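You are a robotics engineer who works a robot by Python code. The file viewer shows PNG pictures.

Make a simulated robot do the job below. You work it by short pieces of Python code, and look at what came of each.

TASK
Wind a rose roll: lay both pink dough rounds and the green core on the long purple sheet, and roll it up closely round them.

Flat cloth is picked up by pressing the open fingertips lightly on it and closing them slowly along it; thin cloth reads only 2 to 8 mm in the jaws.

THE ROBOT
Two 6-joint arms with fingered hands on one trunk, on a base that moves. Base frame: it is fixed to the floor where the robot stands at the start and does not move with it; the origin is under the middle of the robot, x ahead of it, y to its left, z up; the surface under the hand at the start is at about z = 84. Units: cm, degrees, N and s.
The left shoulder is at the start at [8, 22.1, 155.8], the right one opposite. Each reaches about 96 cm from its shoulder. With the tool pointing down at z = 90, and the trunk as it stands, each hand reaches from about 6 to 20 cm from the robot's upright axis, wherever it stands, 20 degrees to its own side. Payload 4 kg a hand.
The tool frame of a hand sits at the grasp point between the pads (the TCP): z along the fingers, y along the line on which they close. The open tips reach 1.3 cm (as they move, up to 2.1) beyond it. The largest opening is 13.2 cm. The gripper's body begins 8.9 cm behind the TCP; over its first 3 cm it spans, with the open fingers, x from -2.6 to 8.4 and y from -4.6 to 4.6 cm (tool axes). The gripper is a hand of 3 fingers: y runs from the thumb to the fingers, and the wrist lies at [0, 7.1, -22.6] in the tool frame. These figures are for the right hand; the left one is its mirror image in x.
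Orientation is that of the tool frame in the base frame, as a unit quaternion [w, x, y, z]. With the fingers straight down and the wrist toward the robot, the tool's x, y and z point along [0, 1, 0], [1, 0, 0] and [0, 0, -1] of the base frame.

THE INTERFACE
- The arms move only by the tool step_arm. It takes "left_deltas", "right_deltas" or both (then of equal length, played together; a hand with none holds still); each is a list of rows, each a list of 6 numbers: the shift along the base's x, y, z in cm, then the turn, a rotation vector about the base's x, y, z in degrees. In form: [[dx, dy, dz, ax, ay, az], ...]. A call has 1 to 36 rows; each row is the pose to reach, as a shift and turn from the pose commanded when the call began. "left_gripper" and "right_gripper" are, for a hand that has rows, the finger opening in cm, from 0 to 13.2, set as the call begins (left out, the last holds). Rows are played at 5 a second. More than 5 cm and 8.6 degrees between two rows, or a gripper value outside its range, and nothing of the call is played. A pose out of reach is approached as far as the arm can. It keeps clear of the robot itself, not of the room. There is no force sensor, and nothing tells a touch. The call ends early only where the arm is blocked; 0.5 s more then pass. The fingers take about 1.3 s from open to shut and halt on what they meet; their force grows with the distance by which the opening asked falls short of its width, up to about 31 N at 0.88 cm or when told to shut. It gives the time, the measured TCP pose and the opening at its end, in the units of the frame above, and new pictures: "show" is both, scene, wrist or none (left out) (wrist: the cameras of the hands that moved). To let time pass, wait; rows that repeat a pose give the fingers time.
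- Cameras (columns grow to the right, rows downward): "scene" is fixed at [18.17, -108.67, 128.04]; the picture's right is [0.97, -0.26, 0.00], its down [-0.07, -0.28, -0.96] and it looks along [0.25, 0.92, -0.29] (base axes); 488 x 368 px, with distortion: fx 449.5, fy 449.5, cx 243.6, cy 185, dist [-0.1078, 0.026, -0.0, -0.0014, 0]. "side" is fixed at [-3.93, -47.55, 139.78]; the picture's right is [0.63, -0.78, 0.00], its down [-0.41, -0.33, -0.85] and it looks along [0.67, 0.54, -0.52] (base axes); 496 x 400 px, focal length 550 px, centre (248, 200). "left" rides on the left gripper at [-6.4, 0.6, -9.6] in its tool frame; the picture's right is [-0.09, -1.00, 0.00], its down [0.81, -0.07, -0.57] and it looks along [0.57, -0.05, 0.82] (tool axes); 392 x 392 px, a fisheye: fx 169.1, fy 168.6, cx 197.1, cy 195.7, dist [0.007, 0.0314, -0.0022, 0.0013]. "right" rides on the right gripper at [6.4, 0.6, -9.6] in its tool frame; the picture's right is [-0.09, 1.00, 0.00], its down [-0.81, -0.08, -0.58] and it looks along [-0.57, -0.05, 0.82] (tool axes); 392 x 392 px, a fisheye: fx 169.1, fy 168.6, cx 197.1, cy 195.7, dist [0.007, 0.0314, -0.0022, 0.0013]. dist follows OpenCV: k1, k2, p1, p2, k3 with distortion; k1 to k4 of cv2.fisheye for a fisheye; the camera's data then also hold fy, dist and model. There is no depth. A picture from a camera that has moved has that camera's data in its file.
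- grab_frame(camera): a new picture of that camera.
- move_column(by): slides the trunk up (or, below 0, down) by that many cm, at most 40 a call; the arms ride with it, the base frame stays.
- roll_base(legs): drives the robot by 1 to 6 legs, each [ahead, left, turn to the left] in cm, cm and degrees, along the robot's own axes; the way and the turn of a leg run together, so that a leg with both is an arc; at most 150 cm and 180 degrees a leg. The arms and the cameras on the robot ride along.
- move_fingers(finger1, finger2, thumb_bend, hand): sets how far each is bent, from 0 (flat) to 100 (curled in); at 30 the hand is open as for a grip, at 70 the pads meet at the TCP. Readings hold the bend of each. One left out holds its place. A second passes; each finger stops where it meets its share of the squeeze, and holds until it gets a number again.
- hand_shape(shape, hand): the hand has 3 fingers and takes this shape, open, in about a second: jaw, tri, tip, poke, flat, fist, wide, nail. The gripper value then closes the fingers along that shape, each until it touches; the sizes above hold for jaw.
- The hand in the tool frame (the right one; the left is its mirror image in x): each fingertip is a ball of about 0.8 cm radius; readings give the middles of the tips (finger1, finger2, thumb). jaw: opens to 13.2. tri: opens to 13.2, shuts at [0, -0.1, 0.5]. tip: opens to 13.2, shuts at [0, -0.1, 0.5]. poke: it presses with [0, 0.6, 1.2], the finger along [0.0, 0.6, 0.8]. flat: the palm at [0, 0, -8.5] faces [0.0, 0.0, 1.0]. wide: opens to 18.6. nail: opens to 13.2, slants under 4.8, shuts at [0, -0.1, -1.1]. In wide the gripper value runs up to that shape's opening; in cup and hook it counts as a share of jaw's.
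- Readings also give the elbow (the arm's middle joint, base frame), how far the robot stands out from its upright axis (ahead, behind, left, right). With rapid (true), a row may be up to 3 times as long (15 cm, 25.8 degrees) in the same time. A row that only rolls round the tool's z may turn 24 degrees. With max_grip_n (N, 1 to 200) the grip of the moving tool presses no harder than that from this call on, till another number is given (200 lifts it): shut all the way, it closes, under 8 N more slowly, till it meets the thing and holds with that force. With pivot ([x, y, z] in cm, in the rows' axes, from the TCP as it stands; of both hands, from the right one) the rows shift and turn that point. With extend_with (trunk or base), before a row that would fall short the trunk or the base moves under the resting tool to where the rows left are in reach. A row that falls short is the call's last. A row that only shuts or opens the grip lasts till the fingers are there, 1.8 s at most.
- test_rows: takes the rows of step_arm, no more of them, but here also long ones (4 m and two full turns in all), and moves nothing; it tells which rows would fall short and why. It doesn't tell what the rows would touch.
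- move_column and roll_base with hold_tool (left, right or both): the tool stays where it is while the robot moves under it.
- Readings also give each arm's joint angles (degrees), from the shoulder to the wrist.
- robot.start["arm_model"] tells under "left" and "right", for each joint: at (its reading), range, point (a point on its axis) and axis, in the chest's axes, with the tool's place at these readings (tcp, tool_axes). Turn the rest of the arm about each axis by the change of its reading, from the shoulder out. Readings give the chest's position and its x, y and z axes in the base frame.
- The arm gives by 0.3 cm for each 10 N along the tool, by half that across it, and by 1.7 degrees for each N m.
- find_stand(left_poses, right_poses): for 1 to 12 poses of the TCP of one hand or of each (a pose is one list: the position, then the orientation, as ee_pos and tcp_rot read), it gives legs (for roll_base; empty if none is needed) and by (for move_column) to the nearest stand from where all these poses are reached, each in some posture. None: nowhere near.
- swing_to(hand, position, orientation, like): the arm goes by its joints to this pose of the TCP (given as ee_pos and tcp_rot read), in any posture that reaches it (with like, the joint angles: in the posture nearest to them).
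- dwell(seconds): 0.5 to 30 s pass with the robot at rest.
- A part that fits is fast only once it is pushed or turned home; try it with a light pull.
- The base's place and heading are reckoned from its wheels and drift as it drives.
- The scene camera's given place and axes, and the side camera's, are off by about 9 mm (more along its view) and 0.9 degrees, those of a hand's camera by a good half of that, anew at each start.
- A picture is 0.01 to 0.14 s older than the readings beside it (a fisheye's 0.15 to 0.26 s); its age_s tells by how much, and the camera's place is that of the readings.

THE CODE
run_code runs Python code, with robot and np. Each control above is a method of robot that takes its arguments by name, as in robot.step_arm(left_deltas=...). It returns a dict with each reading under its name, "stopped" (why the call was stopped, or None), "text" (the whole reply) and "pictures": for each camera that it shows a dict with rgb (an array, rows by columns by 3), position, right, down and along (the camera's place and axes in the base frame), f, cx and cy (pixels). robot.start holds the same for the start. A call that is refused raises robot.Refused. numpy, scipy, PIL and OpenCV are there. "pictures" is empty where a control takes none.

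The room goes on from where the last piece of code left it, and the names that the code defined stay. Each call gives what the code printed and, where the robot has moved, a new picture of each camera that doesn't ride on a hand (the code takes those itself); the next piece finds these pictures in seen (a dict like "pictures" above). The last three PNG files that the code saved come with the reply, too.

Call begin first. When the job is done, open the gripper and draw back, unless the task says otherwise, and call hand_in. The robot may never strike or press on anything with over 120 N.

Request:
begin()

```text
The code runs in /workdir/runs/start0.
t: 0.0
left_ee_pos: [59.97, 22.06, 94.21]
left_tcp_rot: [0.001, 0.707, 0.707, 0.001]
left_finger_gap: 13.18
left_shape: jaw
left_bend: [30.0, 30.0, 30.0]
left_fingertips: [[-1.26, 7.39, 0.49], [1.19, 7.41, 0.48], [0.02, -7.52, 0.43]]
left_joint angles: [0.0, 38.6, 0.0, 37.6, 0.0, -115.9, 0.0]
left_elbow: [34.46, 21.98, 128.88]
right_ee_pos: [60.05, -22.06, 94.28]
right_tcp_rot: [-0.001, 0.707, 0.707, 0.0]
right_finger_gap: 13.2
right_shape: jaw
right_bend: [30.0, 30.0, 30.0]
right_fingertips: [[1.19, 7.42, 0.53], [-1.2, 7.41, 0.53], [-0.04, -7.51, 0.38]]
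right_joint angles: [0.0, 38.8, 0.0, 37.3, 0.0, -115.9, 0.0]
right_elbow: [34.2, -21.94, 128.98]
trunk travel left (down, up): [-81.1, 2.9]
robot x, y, heading: [0.07, -0.02, -0.0]
stands out: [72.6, 29.0, 29.3, 29.3]
chest position: [0.54, 0.02, 155.9]
chest axes: [[1.0, 0.0, -0.0036], [0.0, 1.0, 0.0], [0.0036, 0.0, 1.0]]
at 0 s; pictures: scene, side
```

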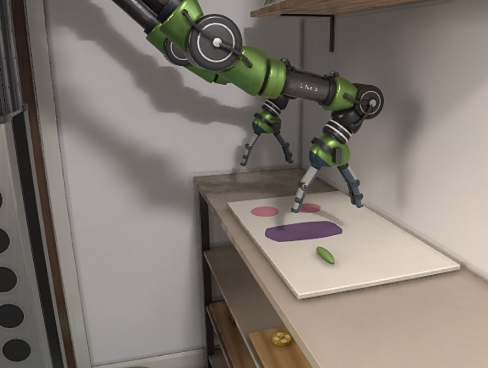

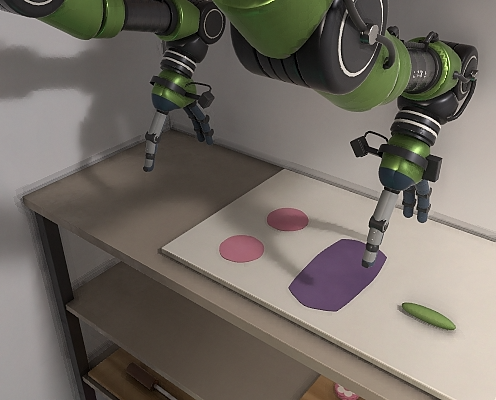

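```python
from PIL import Image
import cv2
print(robot.start.keys())
print(robot.start['arm_model'])
P={}
for c in ['scene','side','left','right']:
    r=robot.grab_frame(camera=c)
    P[c]=r['pictures'][c]
    print(c,{k:v for k,v in P[c].items() if k!='rgb'})
def up(a,s=2): return cv2.resize(a,None,fx=s,fy=s,interpolation=cv2.INTER_CUBIC)
Image.fromarray(np.hstack([up(P['left']['rgb']),up(P['right']['rgb'])])).save('a.png')
Image.fromarray(up(P['side']['rgb'][150:400,130:496],3)).save('b.png')
Image.fromarray(up(P['scene']['rgb'][160:320,200:480],4)).save('c.png')
```

```text
dict_keys(['stopped', 'text', 't', 'left_ee_pos', 'left_tcp_rot', 'left_finger_gap', 'left_shape', 'left_bend', 'left_fingertips', 'left_joint angles', 'left_elbow', 'right_ee_pos', 'right_tcp_rot', 'right_finger_gap', 'right_shape', 'right_bend', 'right_fingertips', 'right_joint angles', 'right_elbow', 'trunk travel left (down, up)', 'robot x, y, heading', 'stands out', 'chest position', 'chest axes', 'pictures', 'arm_model'])
{'left': {'at': [0.01, 38.58, 0.0, 37.61, 0.0, -115.94, -0.04], 'range': [[-107.0, 107.0], [-66.0, 124.0], [0.0, 0.0], [2.0, 147.0], [-164.0, 164.0], [-115.0, 115.0], [-172.0, 172.0]], 'point': [[7.4, 22.08, 10.4], [7.44, 22.08, 0.04], [14.49, 22.08, -8.73], [33.89, 22.09, -26.81], [43.64, 22.09, -33.07], [66.24, 22.09, -38.54], [61.79, 22.09, -43.94]], 'axis': [[-0.0036, 0.0, 1.0], [0.0001, -1.0, 0.0], [0.0, 0.0, 0.0], [0.0001, -1.0, 0.0], [-0.972, -0.0001, 0.2351], [0.0001, -1.0, 0.0], [0.6366, 0.0, 0.7712]], 'slides': [False, False, False, False, False, False, False], 'tcp': [59.35, 22.08, -61.16], 'tool_axes': [[0.0005, 1.0, -0.0004], [1.0, -0.0005, 0.0081], [0.0081, -0.0004, -1.0]]}, 'right': {'at': [0.0, 38.76, 0.0, 37.32, 0.0, -115.94, 0.0], 'range': [[-107.0, 107.0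], [-66.0, 124.0], [0.0, 0.0], [2.0, 147.0], [-164.0, 164.0], [-115.0, 115.0], [-172.0, 172.0]], 'point': [[7.4, -22.08, 10.4], [7.44, -22.08, 0.04], [14.52, -22.08, -8.71], [33.97, -22.08, -26.73], [43.7, -22.08, -33.01], [66.3, -22.09, -38.53], [61.83, -22.09, -43.91]], 'axis': [[0.0036, 0.0, -1.0], [-0.0001, -1.0, 0.0], [0.0, 0.0, 0.0], [-0.0001, -1.0, 0.0], [0.9715, -0.0001, -0.2371], [0.0, -1.0, 0.0001], [-0.6382, 0.0, -0.7699]], 'slides': [False, False, False, False, False, False, False], 'tcp': [59.36, -22.09, -61.13], 'tool_axes': [[0.0, 1.0, -0.0001], [1.0, 0.0, 0.006], [0.006, -0.0001, -1.0]]}}
scene {'position': array([  18.17, -108.67,  128.04]), 'right': array([ 0.9653, -0.2611,  0.    ]), 'down': array([-0.0749, -0.2767, -0.958 ]), 'along': array([ 0.2502,  0.9248, -0.2867]), 'f': 449.5, 'cx': 243.6, 'cy': 185.0, 'fy': 449.5, 'dist': array([-0.1078,  0.026 , -0.    , -0.0014,  0.    ]), 'model': 'radial', 'age_s': 0.094}
side {'position': array([ -3.93, -47.55, 139.78]), 'right': array([ 0.6266, -0.7793,  0.    ]), 'down': array([-0.4053, -0.3258, -0.8541]), 'along': array([ 0.6657,  0.5352, -0.52  ]), 'f': 549.5, 'cx': 248.0, 'cy': 200.0, 'age_s': 0.086}
left {'position': array([ 60.63,  15.53, 103.75]), 'right': array([-0.9957, -0.0924, -0.0013]), 'down': array([-0.0764,  0.8144,  0.5753]), 'along': array([-0.0522,  0.5729, -0.818 ]), 'f': 169.1, 'cx': 197.1, 'cy': 195.7, 'fy': 168.6, 'dist': array([ 0.007 ,  0.0314, -0.0022,  0.0013]), 'model': 'fisheye', 'age_s': 0.202}
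right {'position': array([ 60.78, -15.94, 103.95]), 'right': array([ 0.9958, -0.0919, -0.0017]), 'down': array([-0.0742, -0.815 ,  0.5746]), 'along': array([-0.0542, -0.5721, -0.8184]), 'f': 169.1, 'cx': 197.1, 'cy': 195.7, 'fy': 168.6, 'dist': array([ 0.007 ,  0.0314, -0.0022,  0.0013]), 'model': 'fisheye', 'age_s': 0.207}
at 0 s; pictures: a.png, b.png, c.png
```

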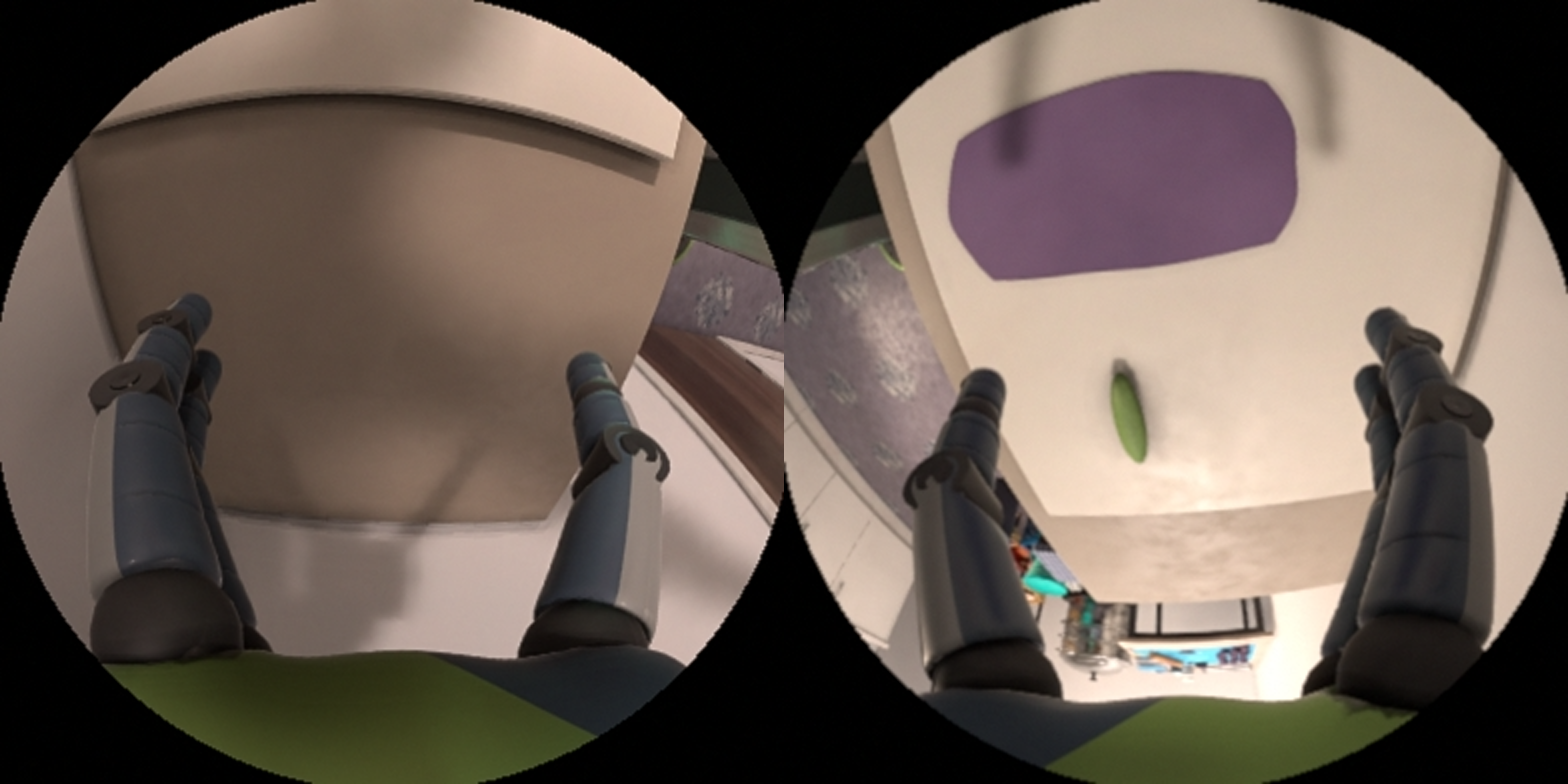

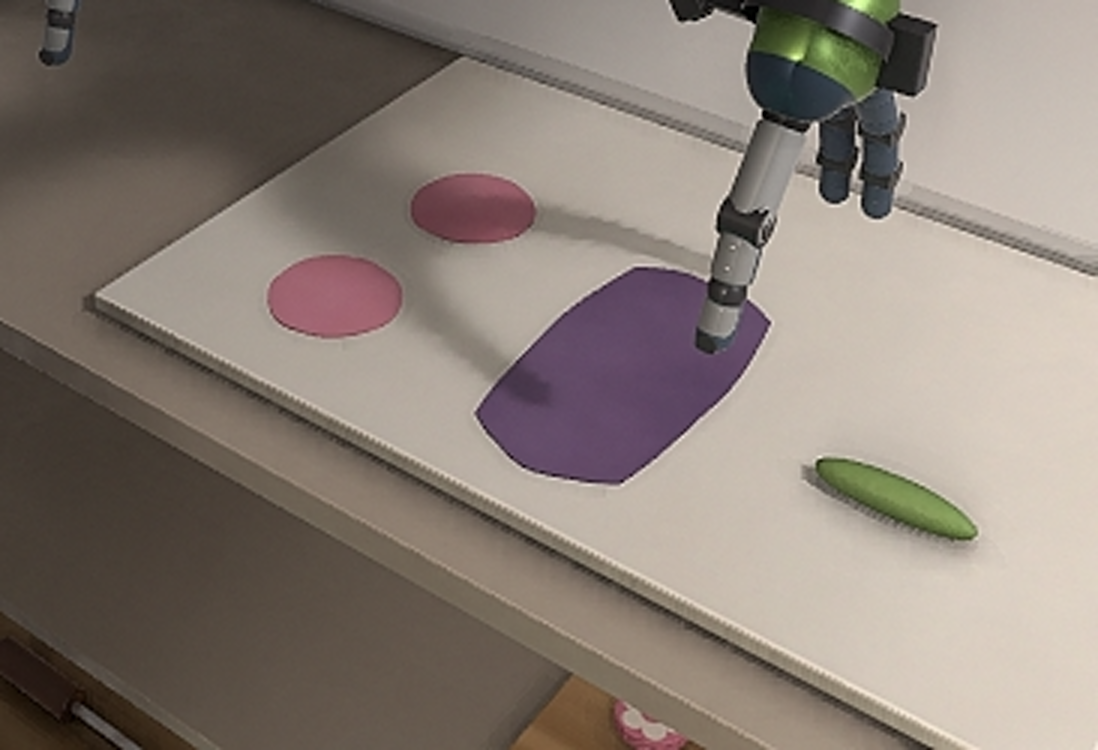

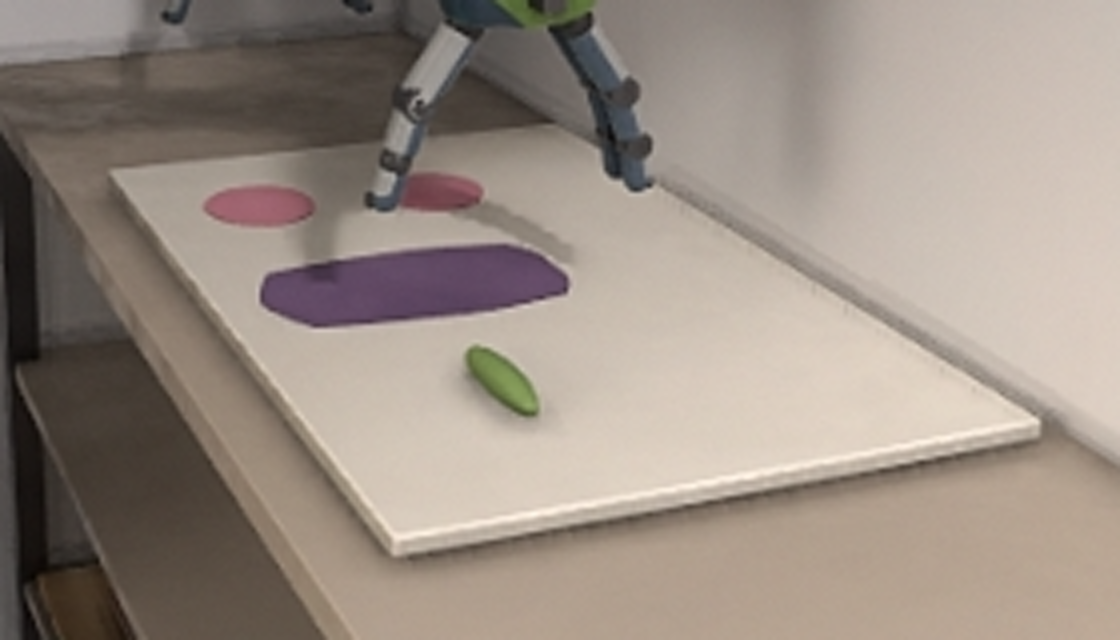

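```python
from scipy.spatial.transform import Rotation as Rot
def ray(p,uv):
    uv=np.array(uv,float).reshape(-1,2)
    fx=p['f'];fy=p.get('fy',fx)
    K=np.array([[fx,0,p['cx']],[0,fy,p['cy']],[0,0,1.]])
    m=p.get('model')
    if m=='fisheye':
        x=(uv[:,0]-p['cx'])/fx;y=(uv[:,1]-p['cy'])/fy
        td=np.hypot(x,y);th=td.copy();k=p['dist']
        for i in range(20):
            f=th*(1+k[0]*th**2+k[1]*th**4+k[2]*th**6+k[3]*th**8)-td
            df=1+3*k[0]*th**2+5*k[1]*th**4+7*k[2]*th**6+9*k[3]*th**8
            th-=f/df
        s=np.sin(th)/np.maximum(td,1e-9)
        d=np.c_[x*s,y*s,np.cos(th)]
    else:
        if m: n=cv2.undistortPoints(uv.reshape(-1,1,2),K,np.array(p['dist'])).reshape(-1,2)
        else: n=np.c_[(uv[:,0]-p['cx'])/fx,(uv[:,1]-p['cy'])/fy]
        d=np.c_[n,np.ones(len(n))]
    d=d@np.array([p['right'],p['down'],p['along']])
    return d/np.linalg.norm(d,axis=1)[:,None]
def onz(p,uv,z):
    d=ray(p,uv);o=np.array(p['position'])
    return o+d*((z-o[2])/d[:,2])[:,None]
def proj(p,X):
    X=np.array(X,float).reshape(-1,3)-p['position']
    c=X@np.array([p['right'],p['down'],p['along']]).T
    fx=p['f'];fy=p.get('fy',fx);m=p.get('model')
    if m=='fisheye':
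        r=np.hypot(c[:,0],c[:,1]);th=np.arctan2(r,c[:,2]);k=p['dist']
        td=th*(1+k[0]*th**2+k[1]*th**4+k[2]*th**6+k[3]*th**8)
        x=c[:,0]/np.maximum(r,1e-9)*td;y=c[:,1]/np.maximum(r,1e-9)*td
    else:
        x=c[:,0]/c[:,2];y=c[:,1]/c[:,2]
        if m:
            k1,k2,p1,p2,k3=p['dist'];r2=x*x+y*y;f=1+k1*r2+k2*r2**2+k3*r2**3
            x,y=x*f+2*p1*x*y+p2*(r2+2*x*x),y*f+p1*(r2+2*y*y)+2*p2*x*y
    return np.c_[x*fx+p['cx'],y*fy+p['cy']]
def tri(lst):
    A=np.zeros((3,3));b=np.zeros(3);L=[]
    for p,uv in lst:
        d=ray(p,uv)[0];M=np.eye(3)-np.outer(d,d);A+=M;b+=M@p['position'];L.append((M,p['position']))
    X=np.linalg.solve(A,b)
    return X,[round(float(np.linalg.norm(M@(X-o))),2) for M,o in L]
def ortho(p,z,x0=40,x1=80,y0=-45,y1=15,s=16,grid=True):
    # top view: up = +x, left = +y
    xs=np.arange(x1,x0,-1/s);ys=np.arange(y1,y0,-1/s)
    Xg,Yg=np.meshgrid(xs,ys,indexing='ij')
    uv=proj(p,np.c_[Xg.ravel(),Yg.ravel(),np.full(Xg.size,z)]).astype(np.float32)
    im=cv2.remap(p['rgb'],uv[:,0].reshape(Xg.shape),uv[:,1].reshape(Xg.shape),cv2.INTER_CUBIC)
    if grid:
        im=im.copy()
        for x in range(int(np.ceil(x0/5)*5),int(x1)+1,5):
            r=int((x1-x)*s);cv2.line(im,(0,r),(12,r),(0,0,255),1);cv2.putText(im,str(x),(14,r+4),0,0.4,(0,0,255),1)
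            for y in range(int(np.ceil(y0/5)*5),int(y1)+1,5):
                cv2.drawMarker(im,(int((y1-y)*s),r),(0,0,255),cv2.MARKER_CROSS,5,1)
        for y in range(int(np.ceil(y0/5)*5),int(y1)+1,5):
            c=int((y1-y)*s);cv2.line(im,(c,0),(c,12),(0,0,255),1);cv2.putText(im,str(y),(c-8,24),0,0.4,(0,0,255),1)
    return im
def sv(n,a): Image.fromarray(a).save(n)
S=lambda u,v:(130+u/3-1/3,150+v/3-1/3)
C=lambda u,v:(200+u/4-.375,160+v/4-.375)
Rr=lambda u,v:((u-784)/2-.25,v/2-.25)
print('pinkA',tri([(P['side'],S(335,296)),(P['scene'],C(260,205))]))
print('pinkB',tri([(P['side'],S(473,208)),(P['scene'],C(432,191))]))
print('corner',tri([(P['side'],S(95,295)),(P['scene'],C(110,171))]))
print('sheet c1',tri([(P['side'],S(622,483)),(P['scene'],C(316,326)),(P['right'],Rr(995,279))]))
print('sheet c2',tri([(P['side'],S(476,412)),(P['scene'],C(266,274)),(P['right'],Rr(958,143))]))
print('sheet c3',tri([(P['side'],S(770,321)),(P['scene'],C(568,290)),(P['right'],Rr(1277,240))]))
print('sheet c4',tri([(P['side'],S(634,268)),(P['scene'],C(512,244)),(P['right'],Rr(1266,80))]))
print('core',tri([(P['side'],S(896,498)),(P['scene'],C(502,380)),(P['right'],Rr(1129,417))]))
sv('a.png',ortho(P['side'],84));sv('b.png',ortho(P['right'],84));sv('c.png',ortho(P['scene'],84))
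```

```text
pinkA (array([52.77529237, -0.8401493 , 86.43367078]), [0.63, 0.63])
pinkB (array([64.85486682, -1.58519544, 86.44344841]), [0.73, 0.73])
corner (array([44.96051384,  9.91928617, 86.00948764]), [0.62, 0.62])
sheet c1 (array([ 49.95864221, -19.99570883,  86.09823387]), [0.86, 0.66, 0.68])
sheet c2 (array([ 49.74826878, -11.80527859,  86.22918859]), [0.8, 0.48, 0.55])
sheet c3 (array([ 65.9784867 , -19.68899331,  86.10214523]), [0.86, 0.87, 0.63])
sheet c4 (array([ 65.8482125 , -11.43744344,  86.12582509]), [0.9, 0.97, 0.81])
core (array([ 56.43564683, -30.72515305,  86.52421758]), [0.77, 0.9, 0.79])
at 0 s; pictures: a.png, b.png, c.png
```

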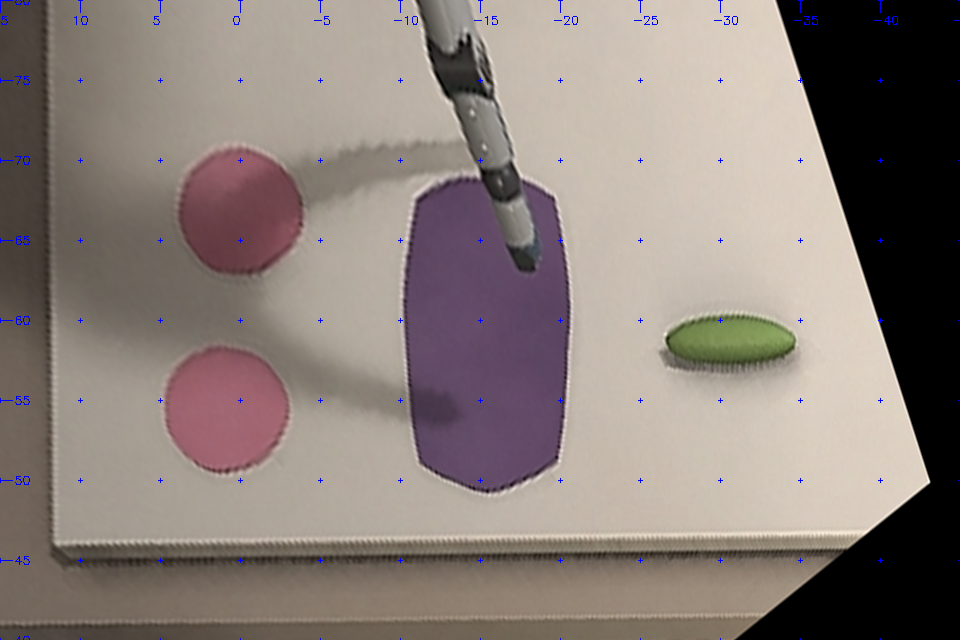

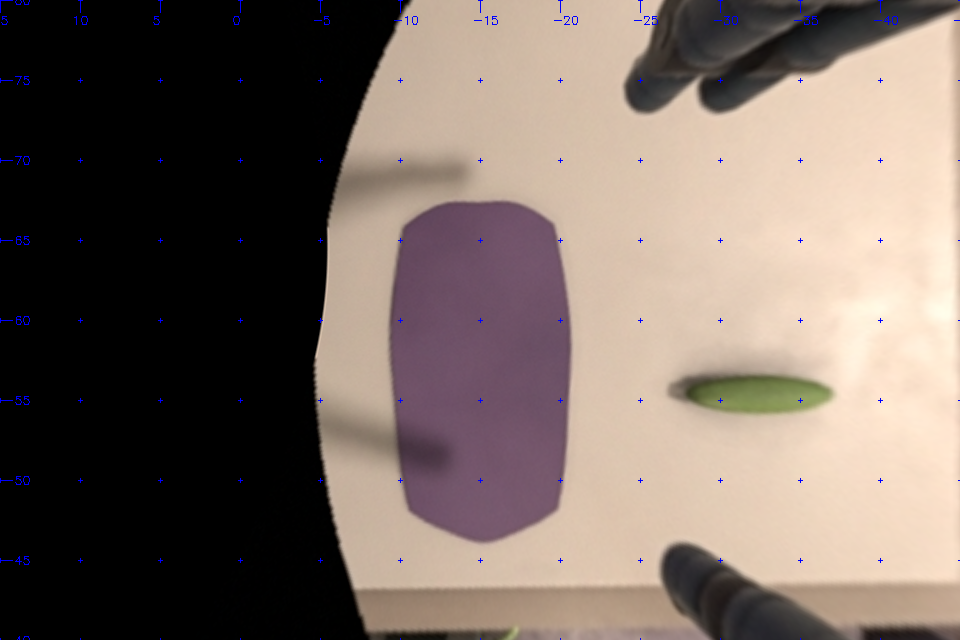

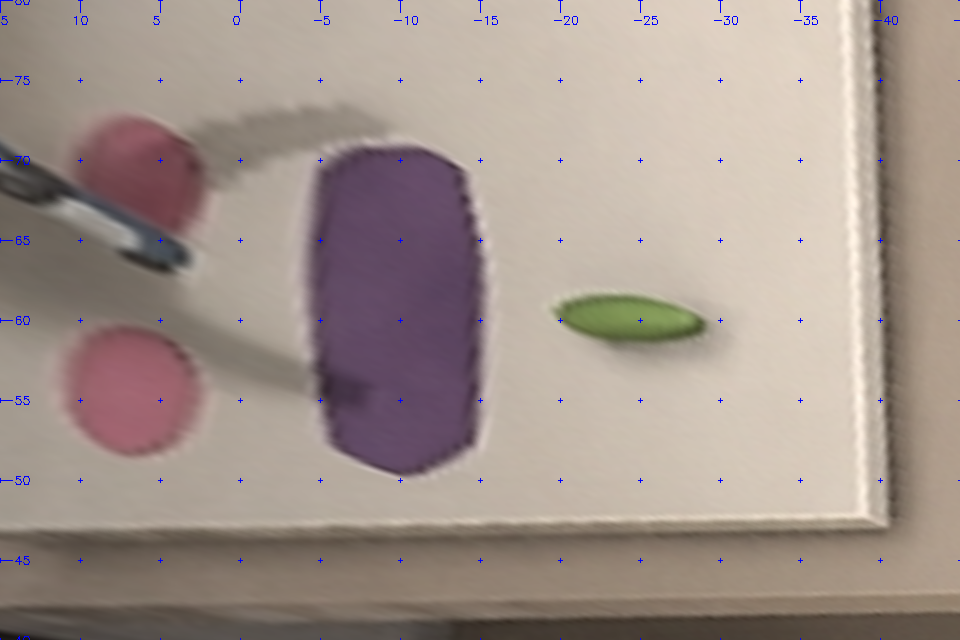

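```python
from scipy.optimize import least_squares
AM=robot.start['arm_model']
last=dict(robot.start)
def fk(h,q,chest=None):
    m=AM[h];T=np.eye(4)
    for i in range(7):
        ax=np.array(m['axis'][i])
        if np.linalg.norm(ax)<.5: continue
        R=Rot.from_rotvec(ax/np.linalg.norm(ax)*np.radians(q[i]-m['at'][i])).as_matrix();p=np.array(m['point'][i])
        A=np.eye(4);A[:3,:3]=R;A[:3,3]=p-R@p;T=T@A
    B=np.eye(4);B[:3,:3]=np.array(m['tool_axes']).T;B[:3,3]=m['tcp']
    T=T@B
    Cc=np.eye(4);Cc[:3,:3]=np.array(last['chest axes']).T;Cc[:3,3]=last['chest position'] if chest is None else chest
    return Cc@T
def ik(h,pos,R,q0=None,chest=None):
    m=AM[h];idx=[0,1,3,4,5,6]
    q0=np.array(m['at'] if q0 is None else q0,float)
    lo=np.array([m['range'][i][0] for i in idx]);hi=np.array([m['range'][i][1] for i in idx])
    def f(x):
        q=np.zeros(7);q[idx]=x;T=fk(h,q,chest)
        return np.r_[T[:3,3]-pos,np.degrees(Rot.from_matrix(T[:3,:3]@R.T).as_rotvec())*.3]
    s=least_squares(f,np.clip(q0[idx],lo+.01,hi-.01),bounds=(lo,hi),max_nfev=60)
    q=np.zeros(7);q[idx]=s.x
    return q,np.linalg.norm(s.fun)
R0=np.array([[0,1,0],[1,0,0],[0,0,-1.]]).T
def Rz(a): return Rot.from_euler('z',a,degrees=True).as_matrix()
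def Ry(a): return Rot.from_euler('y',a,degrees=True).as_matrix()
def Rx(a): return Rot.from_euler('x',a,degrees=True).as_matrix()
np.set_printoptions(precision=2,suppress=True,linewidth=150)
print(fk('right',last['right_joint angles']))
for h in ['right','left']:
  for pos in [(53,-1,87),(65,-1,87),(50,-16,87),(66,-16,87),(58,-16,97)]:
    print(h,pos)
    for sg in [1,-1]:
        q=None;o=[]
        for a in range(0,181,30):
            q,e=ik(h,np.array(pos),Rz(sg*a)@R0,q);o.append(f"{sg*a}:{e:.1f}({q[4]:.0f},{q[5]:.0f},{q[6]:.0f})")
        print('  ',' '.join(o))
```

```text
[[ -0.     1.     0.    59.73]
 [  1.     0.    -0.   -22.07]
 [ -0.     0.    -1.    94.58]
 [  0.     0.     0.     1.  ]]
right (53, -1, 87)
   0:0.5(14,-93,18) 30:0.7(-3,-95,-4) 60:0.2(-19,-92,-25) 90:0.0(-33,-92,-52) 120:0.0(-41,-80,-77) 150:0.0(-40,-63,-103) 180:0.0(-26,-46,-138)
   0:0.5(14,-93,18) -30:0.4(29,-82,36) -60:2.0(42,-72,55) -90:4.0(50,-59,75) -120:5.9(49,-42,103) -150:6.9(12,-25,164) -180:9.0(22,-21,172)
right (65, -1, 87)
   0:6.2(12,-83,14) 30:6.3(-6,-84,-7) 60:5.7(-22,-80,-28) 90:4.3(-36,-71,-48) 120:2.6(-47,-58,-67) 150:0.7(-51,-42,-89) 180:0.4(-48,-20,-116)
   0:6.2(12,-83,14) -30:5.3(28,-77,35) -60:3.7(41,-67,55) -90:1.9(49,-53,75) -120:0.2(50,-36,99) -150:0.6(30,-14,142) -180:4.4(21,-9,172)
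right (50, -16, 87)
   0:0.0(5,-114,7) 30:0.0(-13,-112,-20) 60:0.0(-28,-105,-45) 90:0.0(-38,-92,-70) 120:0.0(-41,-75,-93) 150:0.0(-33,-56,-122) 180:0.0(-9,-42,-165)
   0:0.0(5,-114,7) -30:0.0(22,-109,34) -60:0.0(34,-99,59) -90:0.0(40,-83,82) -120:0.0(38,-64,108) -150:0.0(23,-47,144) -180:3.0(11,-40,172)
right (66, -16, 87)
   0:5.0(3,-86,4) 30:4.8(-14,-85,-17) 60:3.8(-29,-78,-38) 90:2.2(-42,-68,-58) 120:0.3(-49,-54,-78) 150:1.2(-54,-32,-97) 180:2.1(-18,-16,-157)
   0:5.0(3,-86,4) -30:4.5(20,-83,26) -60:3.2(35,-75,46) -90:1.5(45,-63,65) -120:0.2(55,-43,81) -150:1.7(48,-25,113) -180:2.7(11,-14,172)
right (58, -16, 97)
   0:2.3(4,-115,6) 30:2.4(-14,-115,-22) 60:0.0(-31,-114,-53) 90:0.0(-39,-101,-80) 120:0.0(-39,-84,-105) 150:0.0(-28,-67,-133) 180:0.0(-6,-57,-170)
   0:2.3(4,-115,6) -30:1.7(23,-115,39) -60:0.0(36,-108,66) -90:0.0(40,-93,91) -120:0.0(35,-76,117) -150:0.0(19,-61,149) -180:3.4(9,-55,172)
left (53, -1, 87)
   0:0.8(15,-92,20) 30:0.1(30,-80,38) 60:1.7(43,-70,57) 90:3.7(51,-57,77) 120:5.5(48,-39,105) 150:6.5(7,-24,171) 180:8.9(23,-20,172)
   0:0.8(15,-92,20) -30:1.2(-2,-94,-2) -60:0.7(-18,-91,-24) -90:0.3(-33,-79,-41) -120:2.1(-45,-68,-60) -150:4.0(-51,-54,-81) -180:5.8(-45,-36,-113)
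left (65, -1, 87)
   0:6.5(13,-82,16) 30:5.6(29,-76,36) 60:4.0(41,-65,56) 90:2.2(50,-51,75) 120:0.5(50,-34,101) 150:0.2(27,-13,147) 180:4.6(22,-8,172)
   0:6.5(13,-82,16) -30:6.7(-5,-83,-6) -60:6.1(-21,-79,-27) -90:4.8(-36,-71,-47) -120:3.1(-47,-58,-66) -150:1.3(-51,-42,-88) -180:0.0(-47,-22,-115)
left (50, -16, 87)
   0:3.4(23,-83,30) 30:2.0(37,-74,50) 60:0.2(47,-61,70) 90:1.5(54,-42,87) 120:2.8(40,-23,126) 150:4.3(15,-15,172) 180:9.0(37,-5,172)
   0:3.4(23,-83,30) -30:4.2(7,-88,9) -60:4.1(-10,-87,-13) -90:3.2(-26,-82,-34) -120:1.7(-39,-72,-54) -150:0.0(-50,-55,-70) -180:1.8(-54,-38,-92)
left (66, -16, 87)
   0:10.7(19,-72,23) 30:9.5(35,-64,42) 60:7.9(47,-52,60) 90:6.3(55,-37,79) 120:5.0(53,-20,107) 150:4.7(10,-9,172) 180:5.2(125,24,81)
   0:10.7(19,-72,23) -30:11.2(2,-75,2) -60:10.8(-16,-73,-18) -90:9.8(-32,-66,-38) -120:8.3(-45,-55,-56) -150:6.6(-54,-41,-75) -180:5.2(-55,-24,-99)
left (58, -16, 97)
   0:3.4(21,-93,30) 30:2.0(34,-84,53) 60:0.1(43,-71,75) 90:1.8(46,-52,95) 120:3.3(32,-35,132) 150:4.5(11,-29,172) 180:10.0(28,-23,172)
   0:3.4(21,-93,30) -30:4.0(4,-97,6) -60:3.8(-13,-96,-18) -90:2.7(-28,-89,-42) -120:1.0(-39,-78,-64) -150:0.8(-46,-59,-82) -180:2.7(-42,-43,-111)
at 0 s; pictures: none, as the robot has not moved
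```

```python
def scan(h,R,y,z,dz,xs=range(44,76,3),dxb=0):
    o=''
    q=None
    for x in xs:
        best=9
        for q0 in ([q] if q is not None else [])+[[0,45,0,30,0,-90,0],[0,45,0,30,-40,-70,-90],[0,45,0,30,40,-70,90]]:
            qq,e=ik(h,np.array([x,y,z]),R,q0,chest=np.array([.54+dxb,0,155.9+dz]))
            if e<best: best=e;qb=qq
            if e<.05:break
        if best<.05:q=qb
        o+='#' if best<.05 else '.'
    return o
for dz in [0,-5,-10,-15,-25]:
    print('dz',dz)
    for name,R in [('0',R0),('90',Rz(90)@R0),('-90',Rz(-90)@R0),('150',Rz(150)@R0),('180',Rz(180)@R0),('tilt-20',Ry(-20)@R0),('tilt-45',Ry(-45)@R0),('tilt20',Ry(20)@R0)]:
        print('  ',name.ljust(8),scan('right',R,-16,87,dz),scan('right',R,-16,95,dz),scan('right',R,-1,87,dz),' L',scan('left',R,-16,87,dz))
```

```text
dz 0
   0        ..##....... ........... ###........  L ...........
   90       ######..... ########... ####.......  L ####.......
   -90      #######.... #########.. ######.....  L ...........
   150      #########.. ########### #######....  L #####......
   180      #########.. ########### ########...  L ####.......
   tilt-20  #######.... ...######.. ######.....  L ###........
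   tilt-45  ##########. ########### #########..  L #####......
   tilt20   ........... ........... ...........  L ...........
dz -5
   0        .....#..... ........... ...##......  L #..........
   90       ########... #########.. ######.....  L #####......
   -90      ########... ##########. ########...  L #..........
   150      ##########. ########### ########...  L #######....
   180      ##########. ########### #########..  L ######.....
   tilt-20  #########.. .......###. ########...  L ####.......
   tilt-45  ########### ########### ##########.  L #######....
   tilt20   ........... ........... ...........  L ...........
dz -10
   0        ......#.... ........... .....#.....  L ###........
   90       #########.. ...#######. ..#####....  L #######....
   -90      #########.. ########### #########..  L ###........
   150      ########### ########### ##########.  L #######....
   180      ########### ######..... ##########.  L #######....
   tilt-20  .....#####. .........## ..#######..  L ######.....
   tilt-45  ########### ########### ###########  L ########...
   tilt20   ........... ........... ...........  L ...........
dz -15
   0        ........... ........... ......#....  L ...#.......
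   90       .#########. ......##### ....####...  L ########...
   -90      ##########. ########### ##########.  L ..##.......
   150      ########### ########### ###########  L ######.....
   180      ########... ####....... ###########  L ########...
   tilt-20  ........### ........... ......####.  L #######....
   tilt-45  ########### ########### ###########  L #########..
   tilt20   ........... ........... ...........  L ...........
dz -25
   0        ........... ........... ...........  L ...........
   90       ......##### .........## .......##..  L #########..
   -90      ..######### .......#### ###########  L .....#.....
   150      ########### ########### ###########  L #####......
   180      ###........ ........... ###########  L ##########.
   tilt-20  ........... ........... ..........#  L ......##...
   tilt-45  .....###### ........... ....#######  L ###########
   tilt20   ........... ........... ...........  L ...........
at 0 s; pictures: none, as the robot has not moved
```

```python
def q2R(q): return Rot.from_quat([q[1],q[2],q[3],q[0]]).as_matrix()
def R2q(R):
    q=Rot.from_matrix(R).as_quat();return [float(q[3]),float(q[0]),float(q[1]),float(q[2])]
CMD={h:[np.array(last[h+'_ee_pos'],float),q2R(last[h+'_tcp_rot'])] for h in ['left','right']}
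def upd(r):
    last.update({k:v for k,v in r.items() if k not in('pictures',)})
    if r.get('stopped'): print('STOPPED',r['stopped'])
    return r
def pose(h): return np.array(last[h+'_ee_pos'],float),q2R(last[h+'_tcp_rot'])
def sync(h): CMD[h]=list(pose(h))
def tips(h):
    p,R=pose(h);return p+np.array(last[h+'_fingertips'])@R.T
def st(h='right'):
    p,R=pose(h)
    print(h,'t',last['t'],'pos',p,'err',p-CMD[h][0],'roterr',np.degrees(Rot.from_matrix(R@CMD[h][1].T).as_rotvec()),'gap',last[h+'_finger_gap'],'bend',last[h+'_bend'],'q',np.array(last[h+'_joint angles']).round(0))
    print('   tips',' '.join(str(t) for t in tips(h)))
def interp(p0,Ra,p1,Rb,v=2.,w=6.,n=None):
    rv=Rot.from_matrix(Rb@Ra.T).as_rotvec()
    if n is None: n=max(1,int(np.ceil(max(np.linalg.norm(p1-p0)/v,np.degrees(np.linalg.norm(rv))/w)-1e-6)))
    return [(p0+(p1-p0)*k/n,Rot.from_rotvec(rv*k/n).as_matrix()@Ra) for k in range(1,n+1)]
def rows_of(h,ps):
    p0,Ra=CMD[h]
    return [[float(x) for x in np.r_[p-p0,np.degrees(Rot.from_matrix(R@Ra.T).as_rotvec())]] for p,R in ps]
def play(h,ps,g=None,test=False,**kw):
    r=None
    while ps:
        chunk=[]
        for p,R in ps[:36]:
            if np.degrees(np.linalg.norm(Rot.from_matrix(R@CMD[h][1].T).as_rotvec()))>170: break
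            chunk.append((p,R))
        ps=ps[len(chunk):]
        a={h+'_deltas':rows_of(h,chunk)}
        if g is not None: a[h+'_gripper']=float(g)
        r=upd(robot.step_arm(**a,**kw))
        CMD[h]=[np.array(chunk[-1][0],float),chunk[-1][1]]
        if r.get('stopped'):
            print(r['text'][:600]);sync(h);raise RuntimeError('stopped')
    return r
def go(h,p=None,R=None,g=None,v=2.,w=6.,n=None,hold=0,**kw):
    p0,Ra=CMD[h]
    p=p0 if p is None else np.array(p,float);R=Ra if R is None else R
    ps=interp(p0,Ra,p,R,v,w,n);ps+= [ps[-1]]*hold
    return play(h,ps,g,**kw)
def grab(c): 
    r=robot.grab_frame(camera=c);return r['pictures'][c]
TIP={}
for shape in ['jaw','tip','nail']:
    upd(robot.hand_shape(shape=shape,hand='right'));TIP[shape]=[]
    for g in [10,8,6,5,4,3,2,1,0]:
        r=go('right',g=g,hold=2)
        TIP[shape].append((g,r['right_fingertips']))
        print(shape,g,r['right_finger_gap'],r['right_bend'],r['right_fingertips'])
    P[shape]=(grab('right'),grab('scene'))
print(r['text'])
sv('a.png',np.hstack([up(P[s][0]['rgb'],1.3) for s in ['jaw','tip','nail']]))
sv('b.png',np.hstack([up(P[s][1]['rgb'][120:230,280:380],4) for s in ['jaw','tip','nail']]))
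```

```text
jaw 10 10.05 [40.0, 40.0, 39.0] [[1.2, 5.85, 0.49], [-1.23, 5.71, 0.48], [-0.05, -5.87, 0.33]]
jaw 8 8.01 [46.0, 46.0, 46.0] [[1.22, 4.75, 0.45], [-1.16, 4.86, 0.5], [0.04, -4.9, 0.35]]
jaw 6 6.03 [52.0, 52.0, 51.0] [[1.18, 3.77, 0.43], [-1.16, 3.7, 0.51], [0.03, -3.92, 0.22]]
jaw 5 4.98 [55.0, 55.0, 55.0] [[1.16, 3.35, 0.5], [-1.21, 3.26, 0.49], [-0.04, -3.37, 0.39]]
jaw 4 4.02 [58.0, 58.0, 58.0] [[1.2, 2.69, 0.46], [-1.12, 2.79, 0.52], [-0.03, -2.81, 0.41]]
jaw 3 2.89 [61.0, 61.0, 61.0] [[1.19, 2.27, 0.45], [-1.21, 2.37, 0.47], [-0.05, -2.44, 0.45]]
jaw 2 2.02 [64.0, 64.0, 64.0] [[1.21, 1.74, 0.51], [-1.29, 1.69, 0.46], [0.06, -1.99, 0.38]]
jaw 1 1.0 [67.0, 67.0, 67.0] [[1.23, 1.35, 0.51], [-1.22, 1.29, 0.49], [-0.03, -1.44, 0.41]]
jaw 0 0.0 [73.0, 73.0, 74.0] [[1.18, 0.08, 0.3], [-1.24, 0.06, 0.3], [-0.03, 0.35, -0.02]]
tip 10 10.05 [40.0, 40.0, 40.0] [[1.21, 5.77, 0.55], [-1.25, 5.76, 0.49], [0.0, -5.88, 0.35]]
tip 8 8.0 [46.0, 46.0, 46.0] [[1.21, 4.8, 0.58], [-1.26, 4.82, 0.58], [0.01, -4.91, 0.36]]
tip 6 6.0 [52.0, 52.0, 52.0] [[1.22, 3.74, 0.51], [-1.17, 3.82, 0.51], [-0.04, -3.93, 0.36]]
tip 5 4.92 [55.0, 55.0, 55.0] [[1.21, 3.28, 0.48], [-1.19, 3.23, 0.46], [-0.01, -3.43, 0.37]]
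tip 4 3.9 [58.0, 58.0, 58.0] [[1.25, 2.82, 0.59], [-1.23, 2.84, 0.56], [0.0, -2.87, 0.39]]
tip 3 2.94 [61.0, 61.0, 61.0] [[1.18, 2.23, 0.47], [-1.2, 2.31, 0.5], [0.0, -2.38, 0.39]]
tip 2 2.02 [64.0, 64.0, 64.0] [[1.19, 1.75, 0.53], [-1.09, 1.77, 0.47], [0.08, -1.87, 0.42]]
tip 1 0.97 [67.0, 67.0, 67.0] [[1.25, 1.35, 0.48], [-1.22, 1.34, 0.53], [-0.02, -1.43, 0.41]]
tip 0 0.0 [74.0, 74.0, 75.0] [[1.27, -0.07, 0.34], [-1.19, 0.02, 0.28], [0.01, 0.17, 0.03]]
nail 10 10.0 [40.0, 40.0, 40.0] [[1.21, 5.72, 0.6], [-1.24, 5.74, 0.62], [0.01, -5.87, 0.34]]
nail 8 8.07 [46.0, 46.0, 46.0] [[1.19, 4.74, 0.61], [-1.25, 4.84, 0.62], [-0.04, -4.91, 0.42]]
nail 6 6.08 [54.0, 54.0, 48.0] [[1.21, 3.72, -0.2], [-1.2, 3.68, -0.23], [0.03, -3.92, -0.31]]
nail 5 5.06 [58.0, 58.0, 48.0] [[1.13, 3.21, -0.92], [-1.2, 3.31, -0.89], [0.03, -3.38, -1.01]]
nail 4 3.93 [63.0, 63.0, 48.0] [[1.15, 2.6, -1.15], [-1.25, 2.76, -1.13], [-0.01, -3.01, -1.14]]
nail 3 3.0 [66.0, 66.0, 48.0] [[1.3, 2.26, -1.07], [-1.15, 2.24, -1.09], [0.06, -2.36, -1.2]]
nail 2 1.97 [70.0, 70.0, 48.0] [[1.2, 1.72, -1.11], [-1.27, 1.79, -1.13], [-0.01, -1.94, -1.28]]
nail 1 0.91 [72.0, 72.0, 54.0] [[1.18, 1.22, -1.07], [-1.17, 1.19, -1.09], [0.05, -1.33, -1.25]]
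nail 0 0.0 [78.0, 78.0, 63.0] [[1.2, 0.1, -1.28], [-1.2, 0.15, -1.37], [-0.02, 0.05, -1.6]]
t: 42.1
left_ee_pos: [59.93, 22.07, 94.24]
left_tcp_rot: [0.0, 0.707, 0.707, 0.0]
left_finger_gap: 13.18
left_shape: jaw
left_bend: [30.0, 30.0, 30.0]
left_fingertips: [[-1.26, 7.39, 0.49], [1.19, 7.41, 0.48], [0.02, -7.52, 0.43]]
left_joint angles: [0.0, 38.5, 0.0, 37.7, 0.0, -116.1, -0.1]
left_elbow: [34.53, 21.95, 128.53]
right_ee_pos: [60.01, -22.06, 94.31]
right_tcp_rot: [-0.001, 0.707, 0.707, 0.0]
right_finger_gap: 0.0
right_shape: nail
right_bend: [78.0, 78.0, 63.0]
right_fingertips: [[1.2, 0.1, -1.28], [-1.2, 0.15, -1.37], [-0.02, 0.05, -1.6]]
right_joint angles: [0.0, 38.7, 0.0, 37.4, 0.0, -116.1, 0.0]
right_elbow: [34.35, -21.91, 128.59]
right joints allow a turn about the tool's z of: [170.0, -170.0]
trunk travel left (down, up): [-81.1, 2.9]
robot x, y, heading: [0.07, -0.02, -0.0]
stands out: [72.6, 29.0, 29.3, 29.3]
chest position: [0.54, 0.02, 155.9]
chest axes: [[1.0, 0.0, -0.0036], [0.0, 1.0, 0.0], [0.0036, 0.0, 1.0]]
at 43 s; pictures: scene, side, a.png, b.png
```

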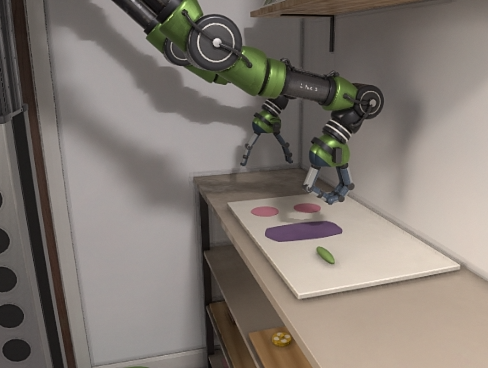

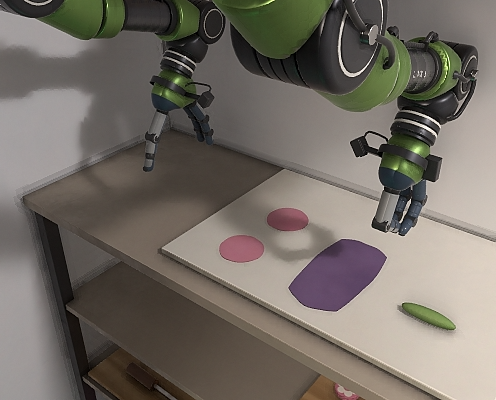

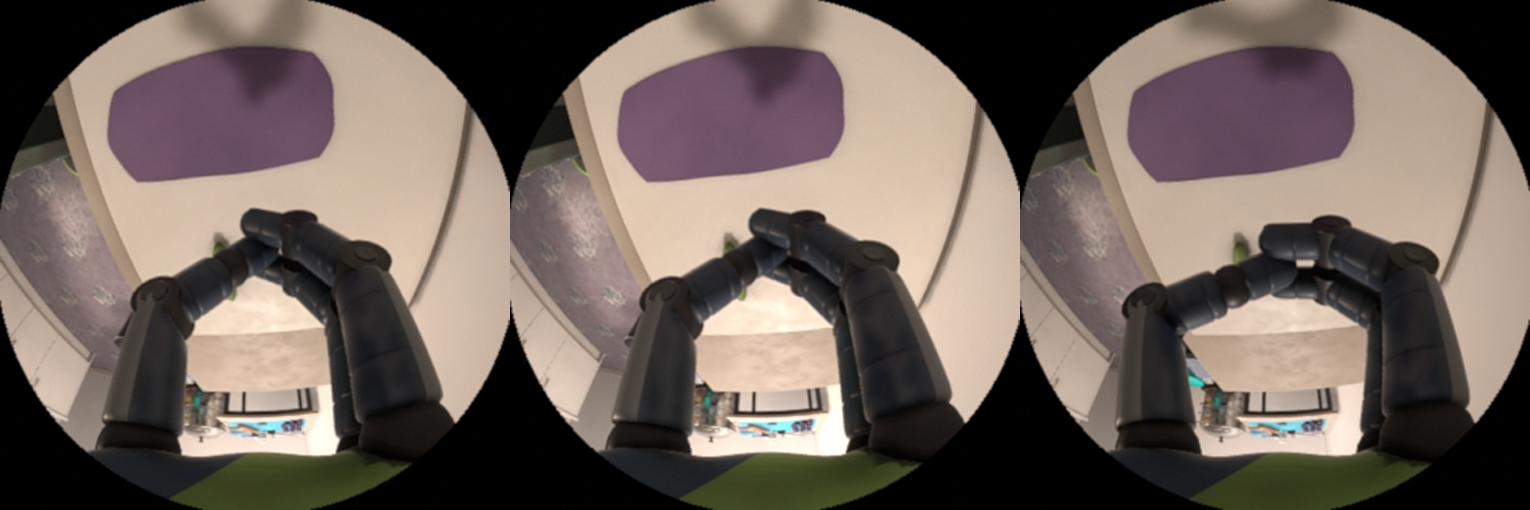

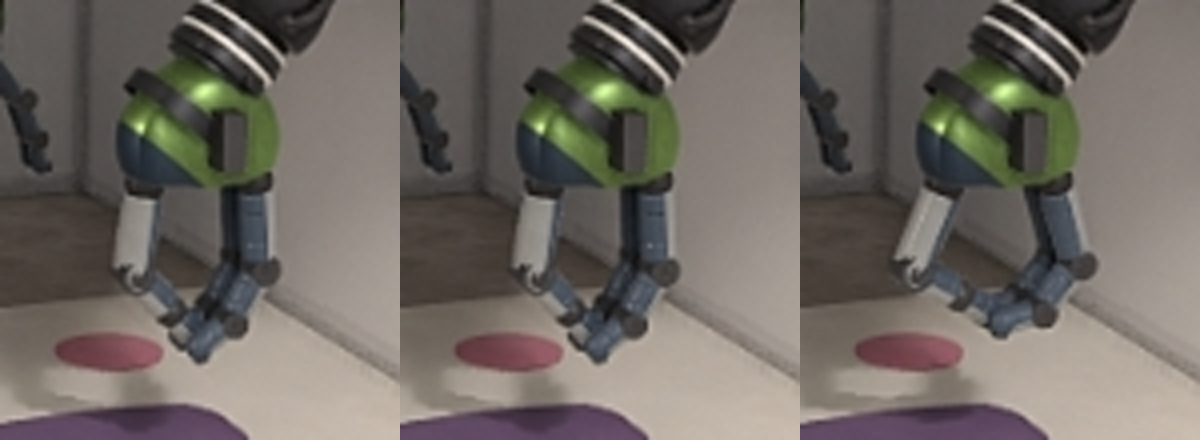

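```python
upd(robot.hand_shape(shape='jaw',hand='right'))
V=[]
def view(h='right',fixed=False):
    robot.dwell(seconds=0.5)
    r=robot.grab_frame(camera=h);p=r['pictures'][h]
    d=dict(p=p,pose=pose(h),tips=tips(h),h=h)
    if fixed: d['side']=grab('side');d['scene']=grab('scene')
    V.append(d);return p
view(fixed=True)
for pos,a in [((58,-18,95),45),((58,-14,96),90),((58,-6,96),90),((56,-8,96),135),((58,-16,97),165),((58,-24,95),165),((60,-22,94),110)]:
    go('right',pos,Rz(a)@R0,v=2.5,w=7,hold=1);st();view(fixed=True)
ims=[d['p']['rgb'] for d in V]
sv('a.png',np.vstack([np.hstack(ims[:4]),np.hstack(ims[4:8])]))
```

```text
right t 47.1 pos [ 59.93 -21.76  94.13] err [ 1.93 -3.76 -0.87] roterr [ -0.06   0.15 -42.  ] gap 13.12 bend [30.0, 30.0, 30.0] q [  -1.   39.    0.   37.   -2. -116.   -2.]
   tips [ 67.18 -20.23  93.7 ] [ 67.18 -22.59  93.6 ] [ 52.46 -22.17  93.81]
right t 50.4 pos [ 59.61 -17.77  95.25] err [ 1.61 -3.77 -0.75] roterr [ -0.35   0.35 -41.84] gap 13.12 bend [30.0, 30.0, 30.0] q [ -10.   33.    0.   49.  -26. -114.  -42.]
   tips [ 63.63 -11.55  94.79] [ 65.31 -13.21  94.68] [ 54.63 -23.36  94.97]
right t 52.3 pos [59.91 -9.86 95.35] err [ 1.91 -3.86 -0.65] roterr [  0.     0.23 -41.94] gap 13.12 bend [30.0, 30.0, 30.0] q [ -17.   38.    0.   40.  -21. -113.  -33.]
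   tips [63.95 -3.65 94.93] [65.62 -5.31 94.83] [ 54.92 -15.44  95.02]
right t 54.7 pos [ 57.74 -11.72  95.34] err [ 1.74 -3.72 -0.66] roterr [  0.06   0.15 -41.91] gap 13.12 bend [30.0, 30.0, 30.0] q [-19.  22.   0.  66. -39. -99. -77.]
   tips [56.2  -4.47 94.95] [58.56 -4.46 94.84] [ 58.16 -19.19  94.98]
right t 56.8 pos [ 59.73 -19.84  96.29] err [ 1.73 -3.84 -0.71] roterr [  0.09   0.07 -41.76] gap 13.12 bend [30.0, 30.0, 30.0] q [ -10.   16.    0.   78.  -37.  -78. -111.]
   tips [ 54.76 -14.35  95.89] [ 56.79 -13.15  95.79] [ 63.85 -26.08  95.94]
right t 58.8 pos [ 59.54 -27.8   94.54] err [ 1.54 -3.8  -0.46] roterr [  0.16  -0.02 -41.76] gap 13.12 bend [30.0, 30.0, 30.0] q [  -0.   15.    0.   76.  -35.  -70. -117.]
   tips [ 54.57 -22.31  94.14] [ 56.61 -21.11  94.04] [ 63.66 -34.04  94.19]
right t 61.6 pos [ 61.6  -25.85  93.39] err [ 1.6  -3.85 -0.61] roterr [ -0.14   0.1  -41.79] gap 13.12 bend [30.0, 30.0, 30.0] q [ -3.  32.   0.  47. -36. -97. -64.]
   tips [ 63.25 -18.63  92.96] [ 65.39 -19.61  92.86] [ 58.84 -32.8   93.07]
at 62 s; pictures: scene, side, a.png
```

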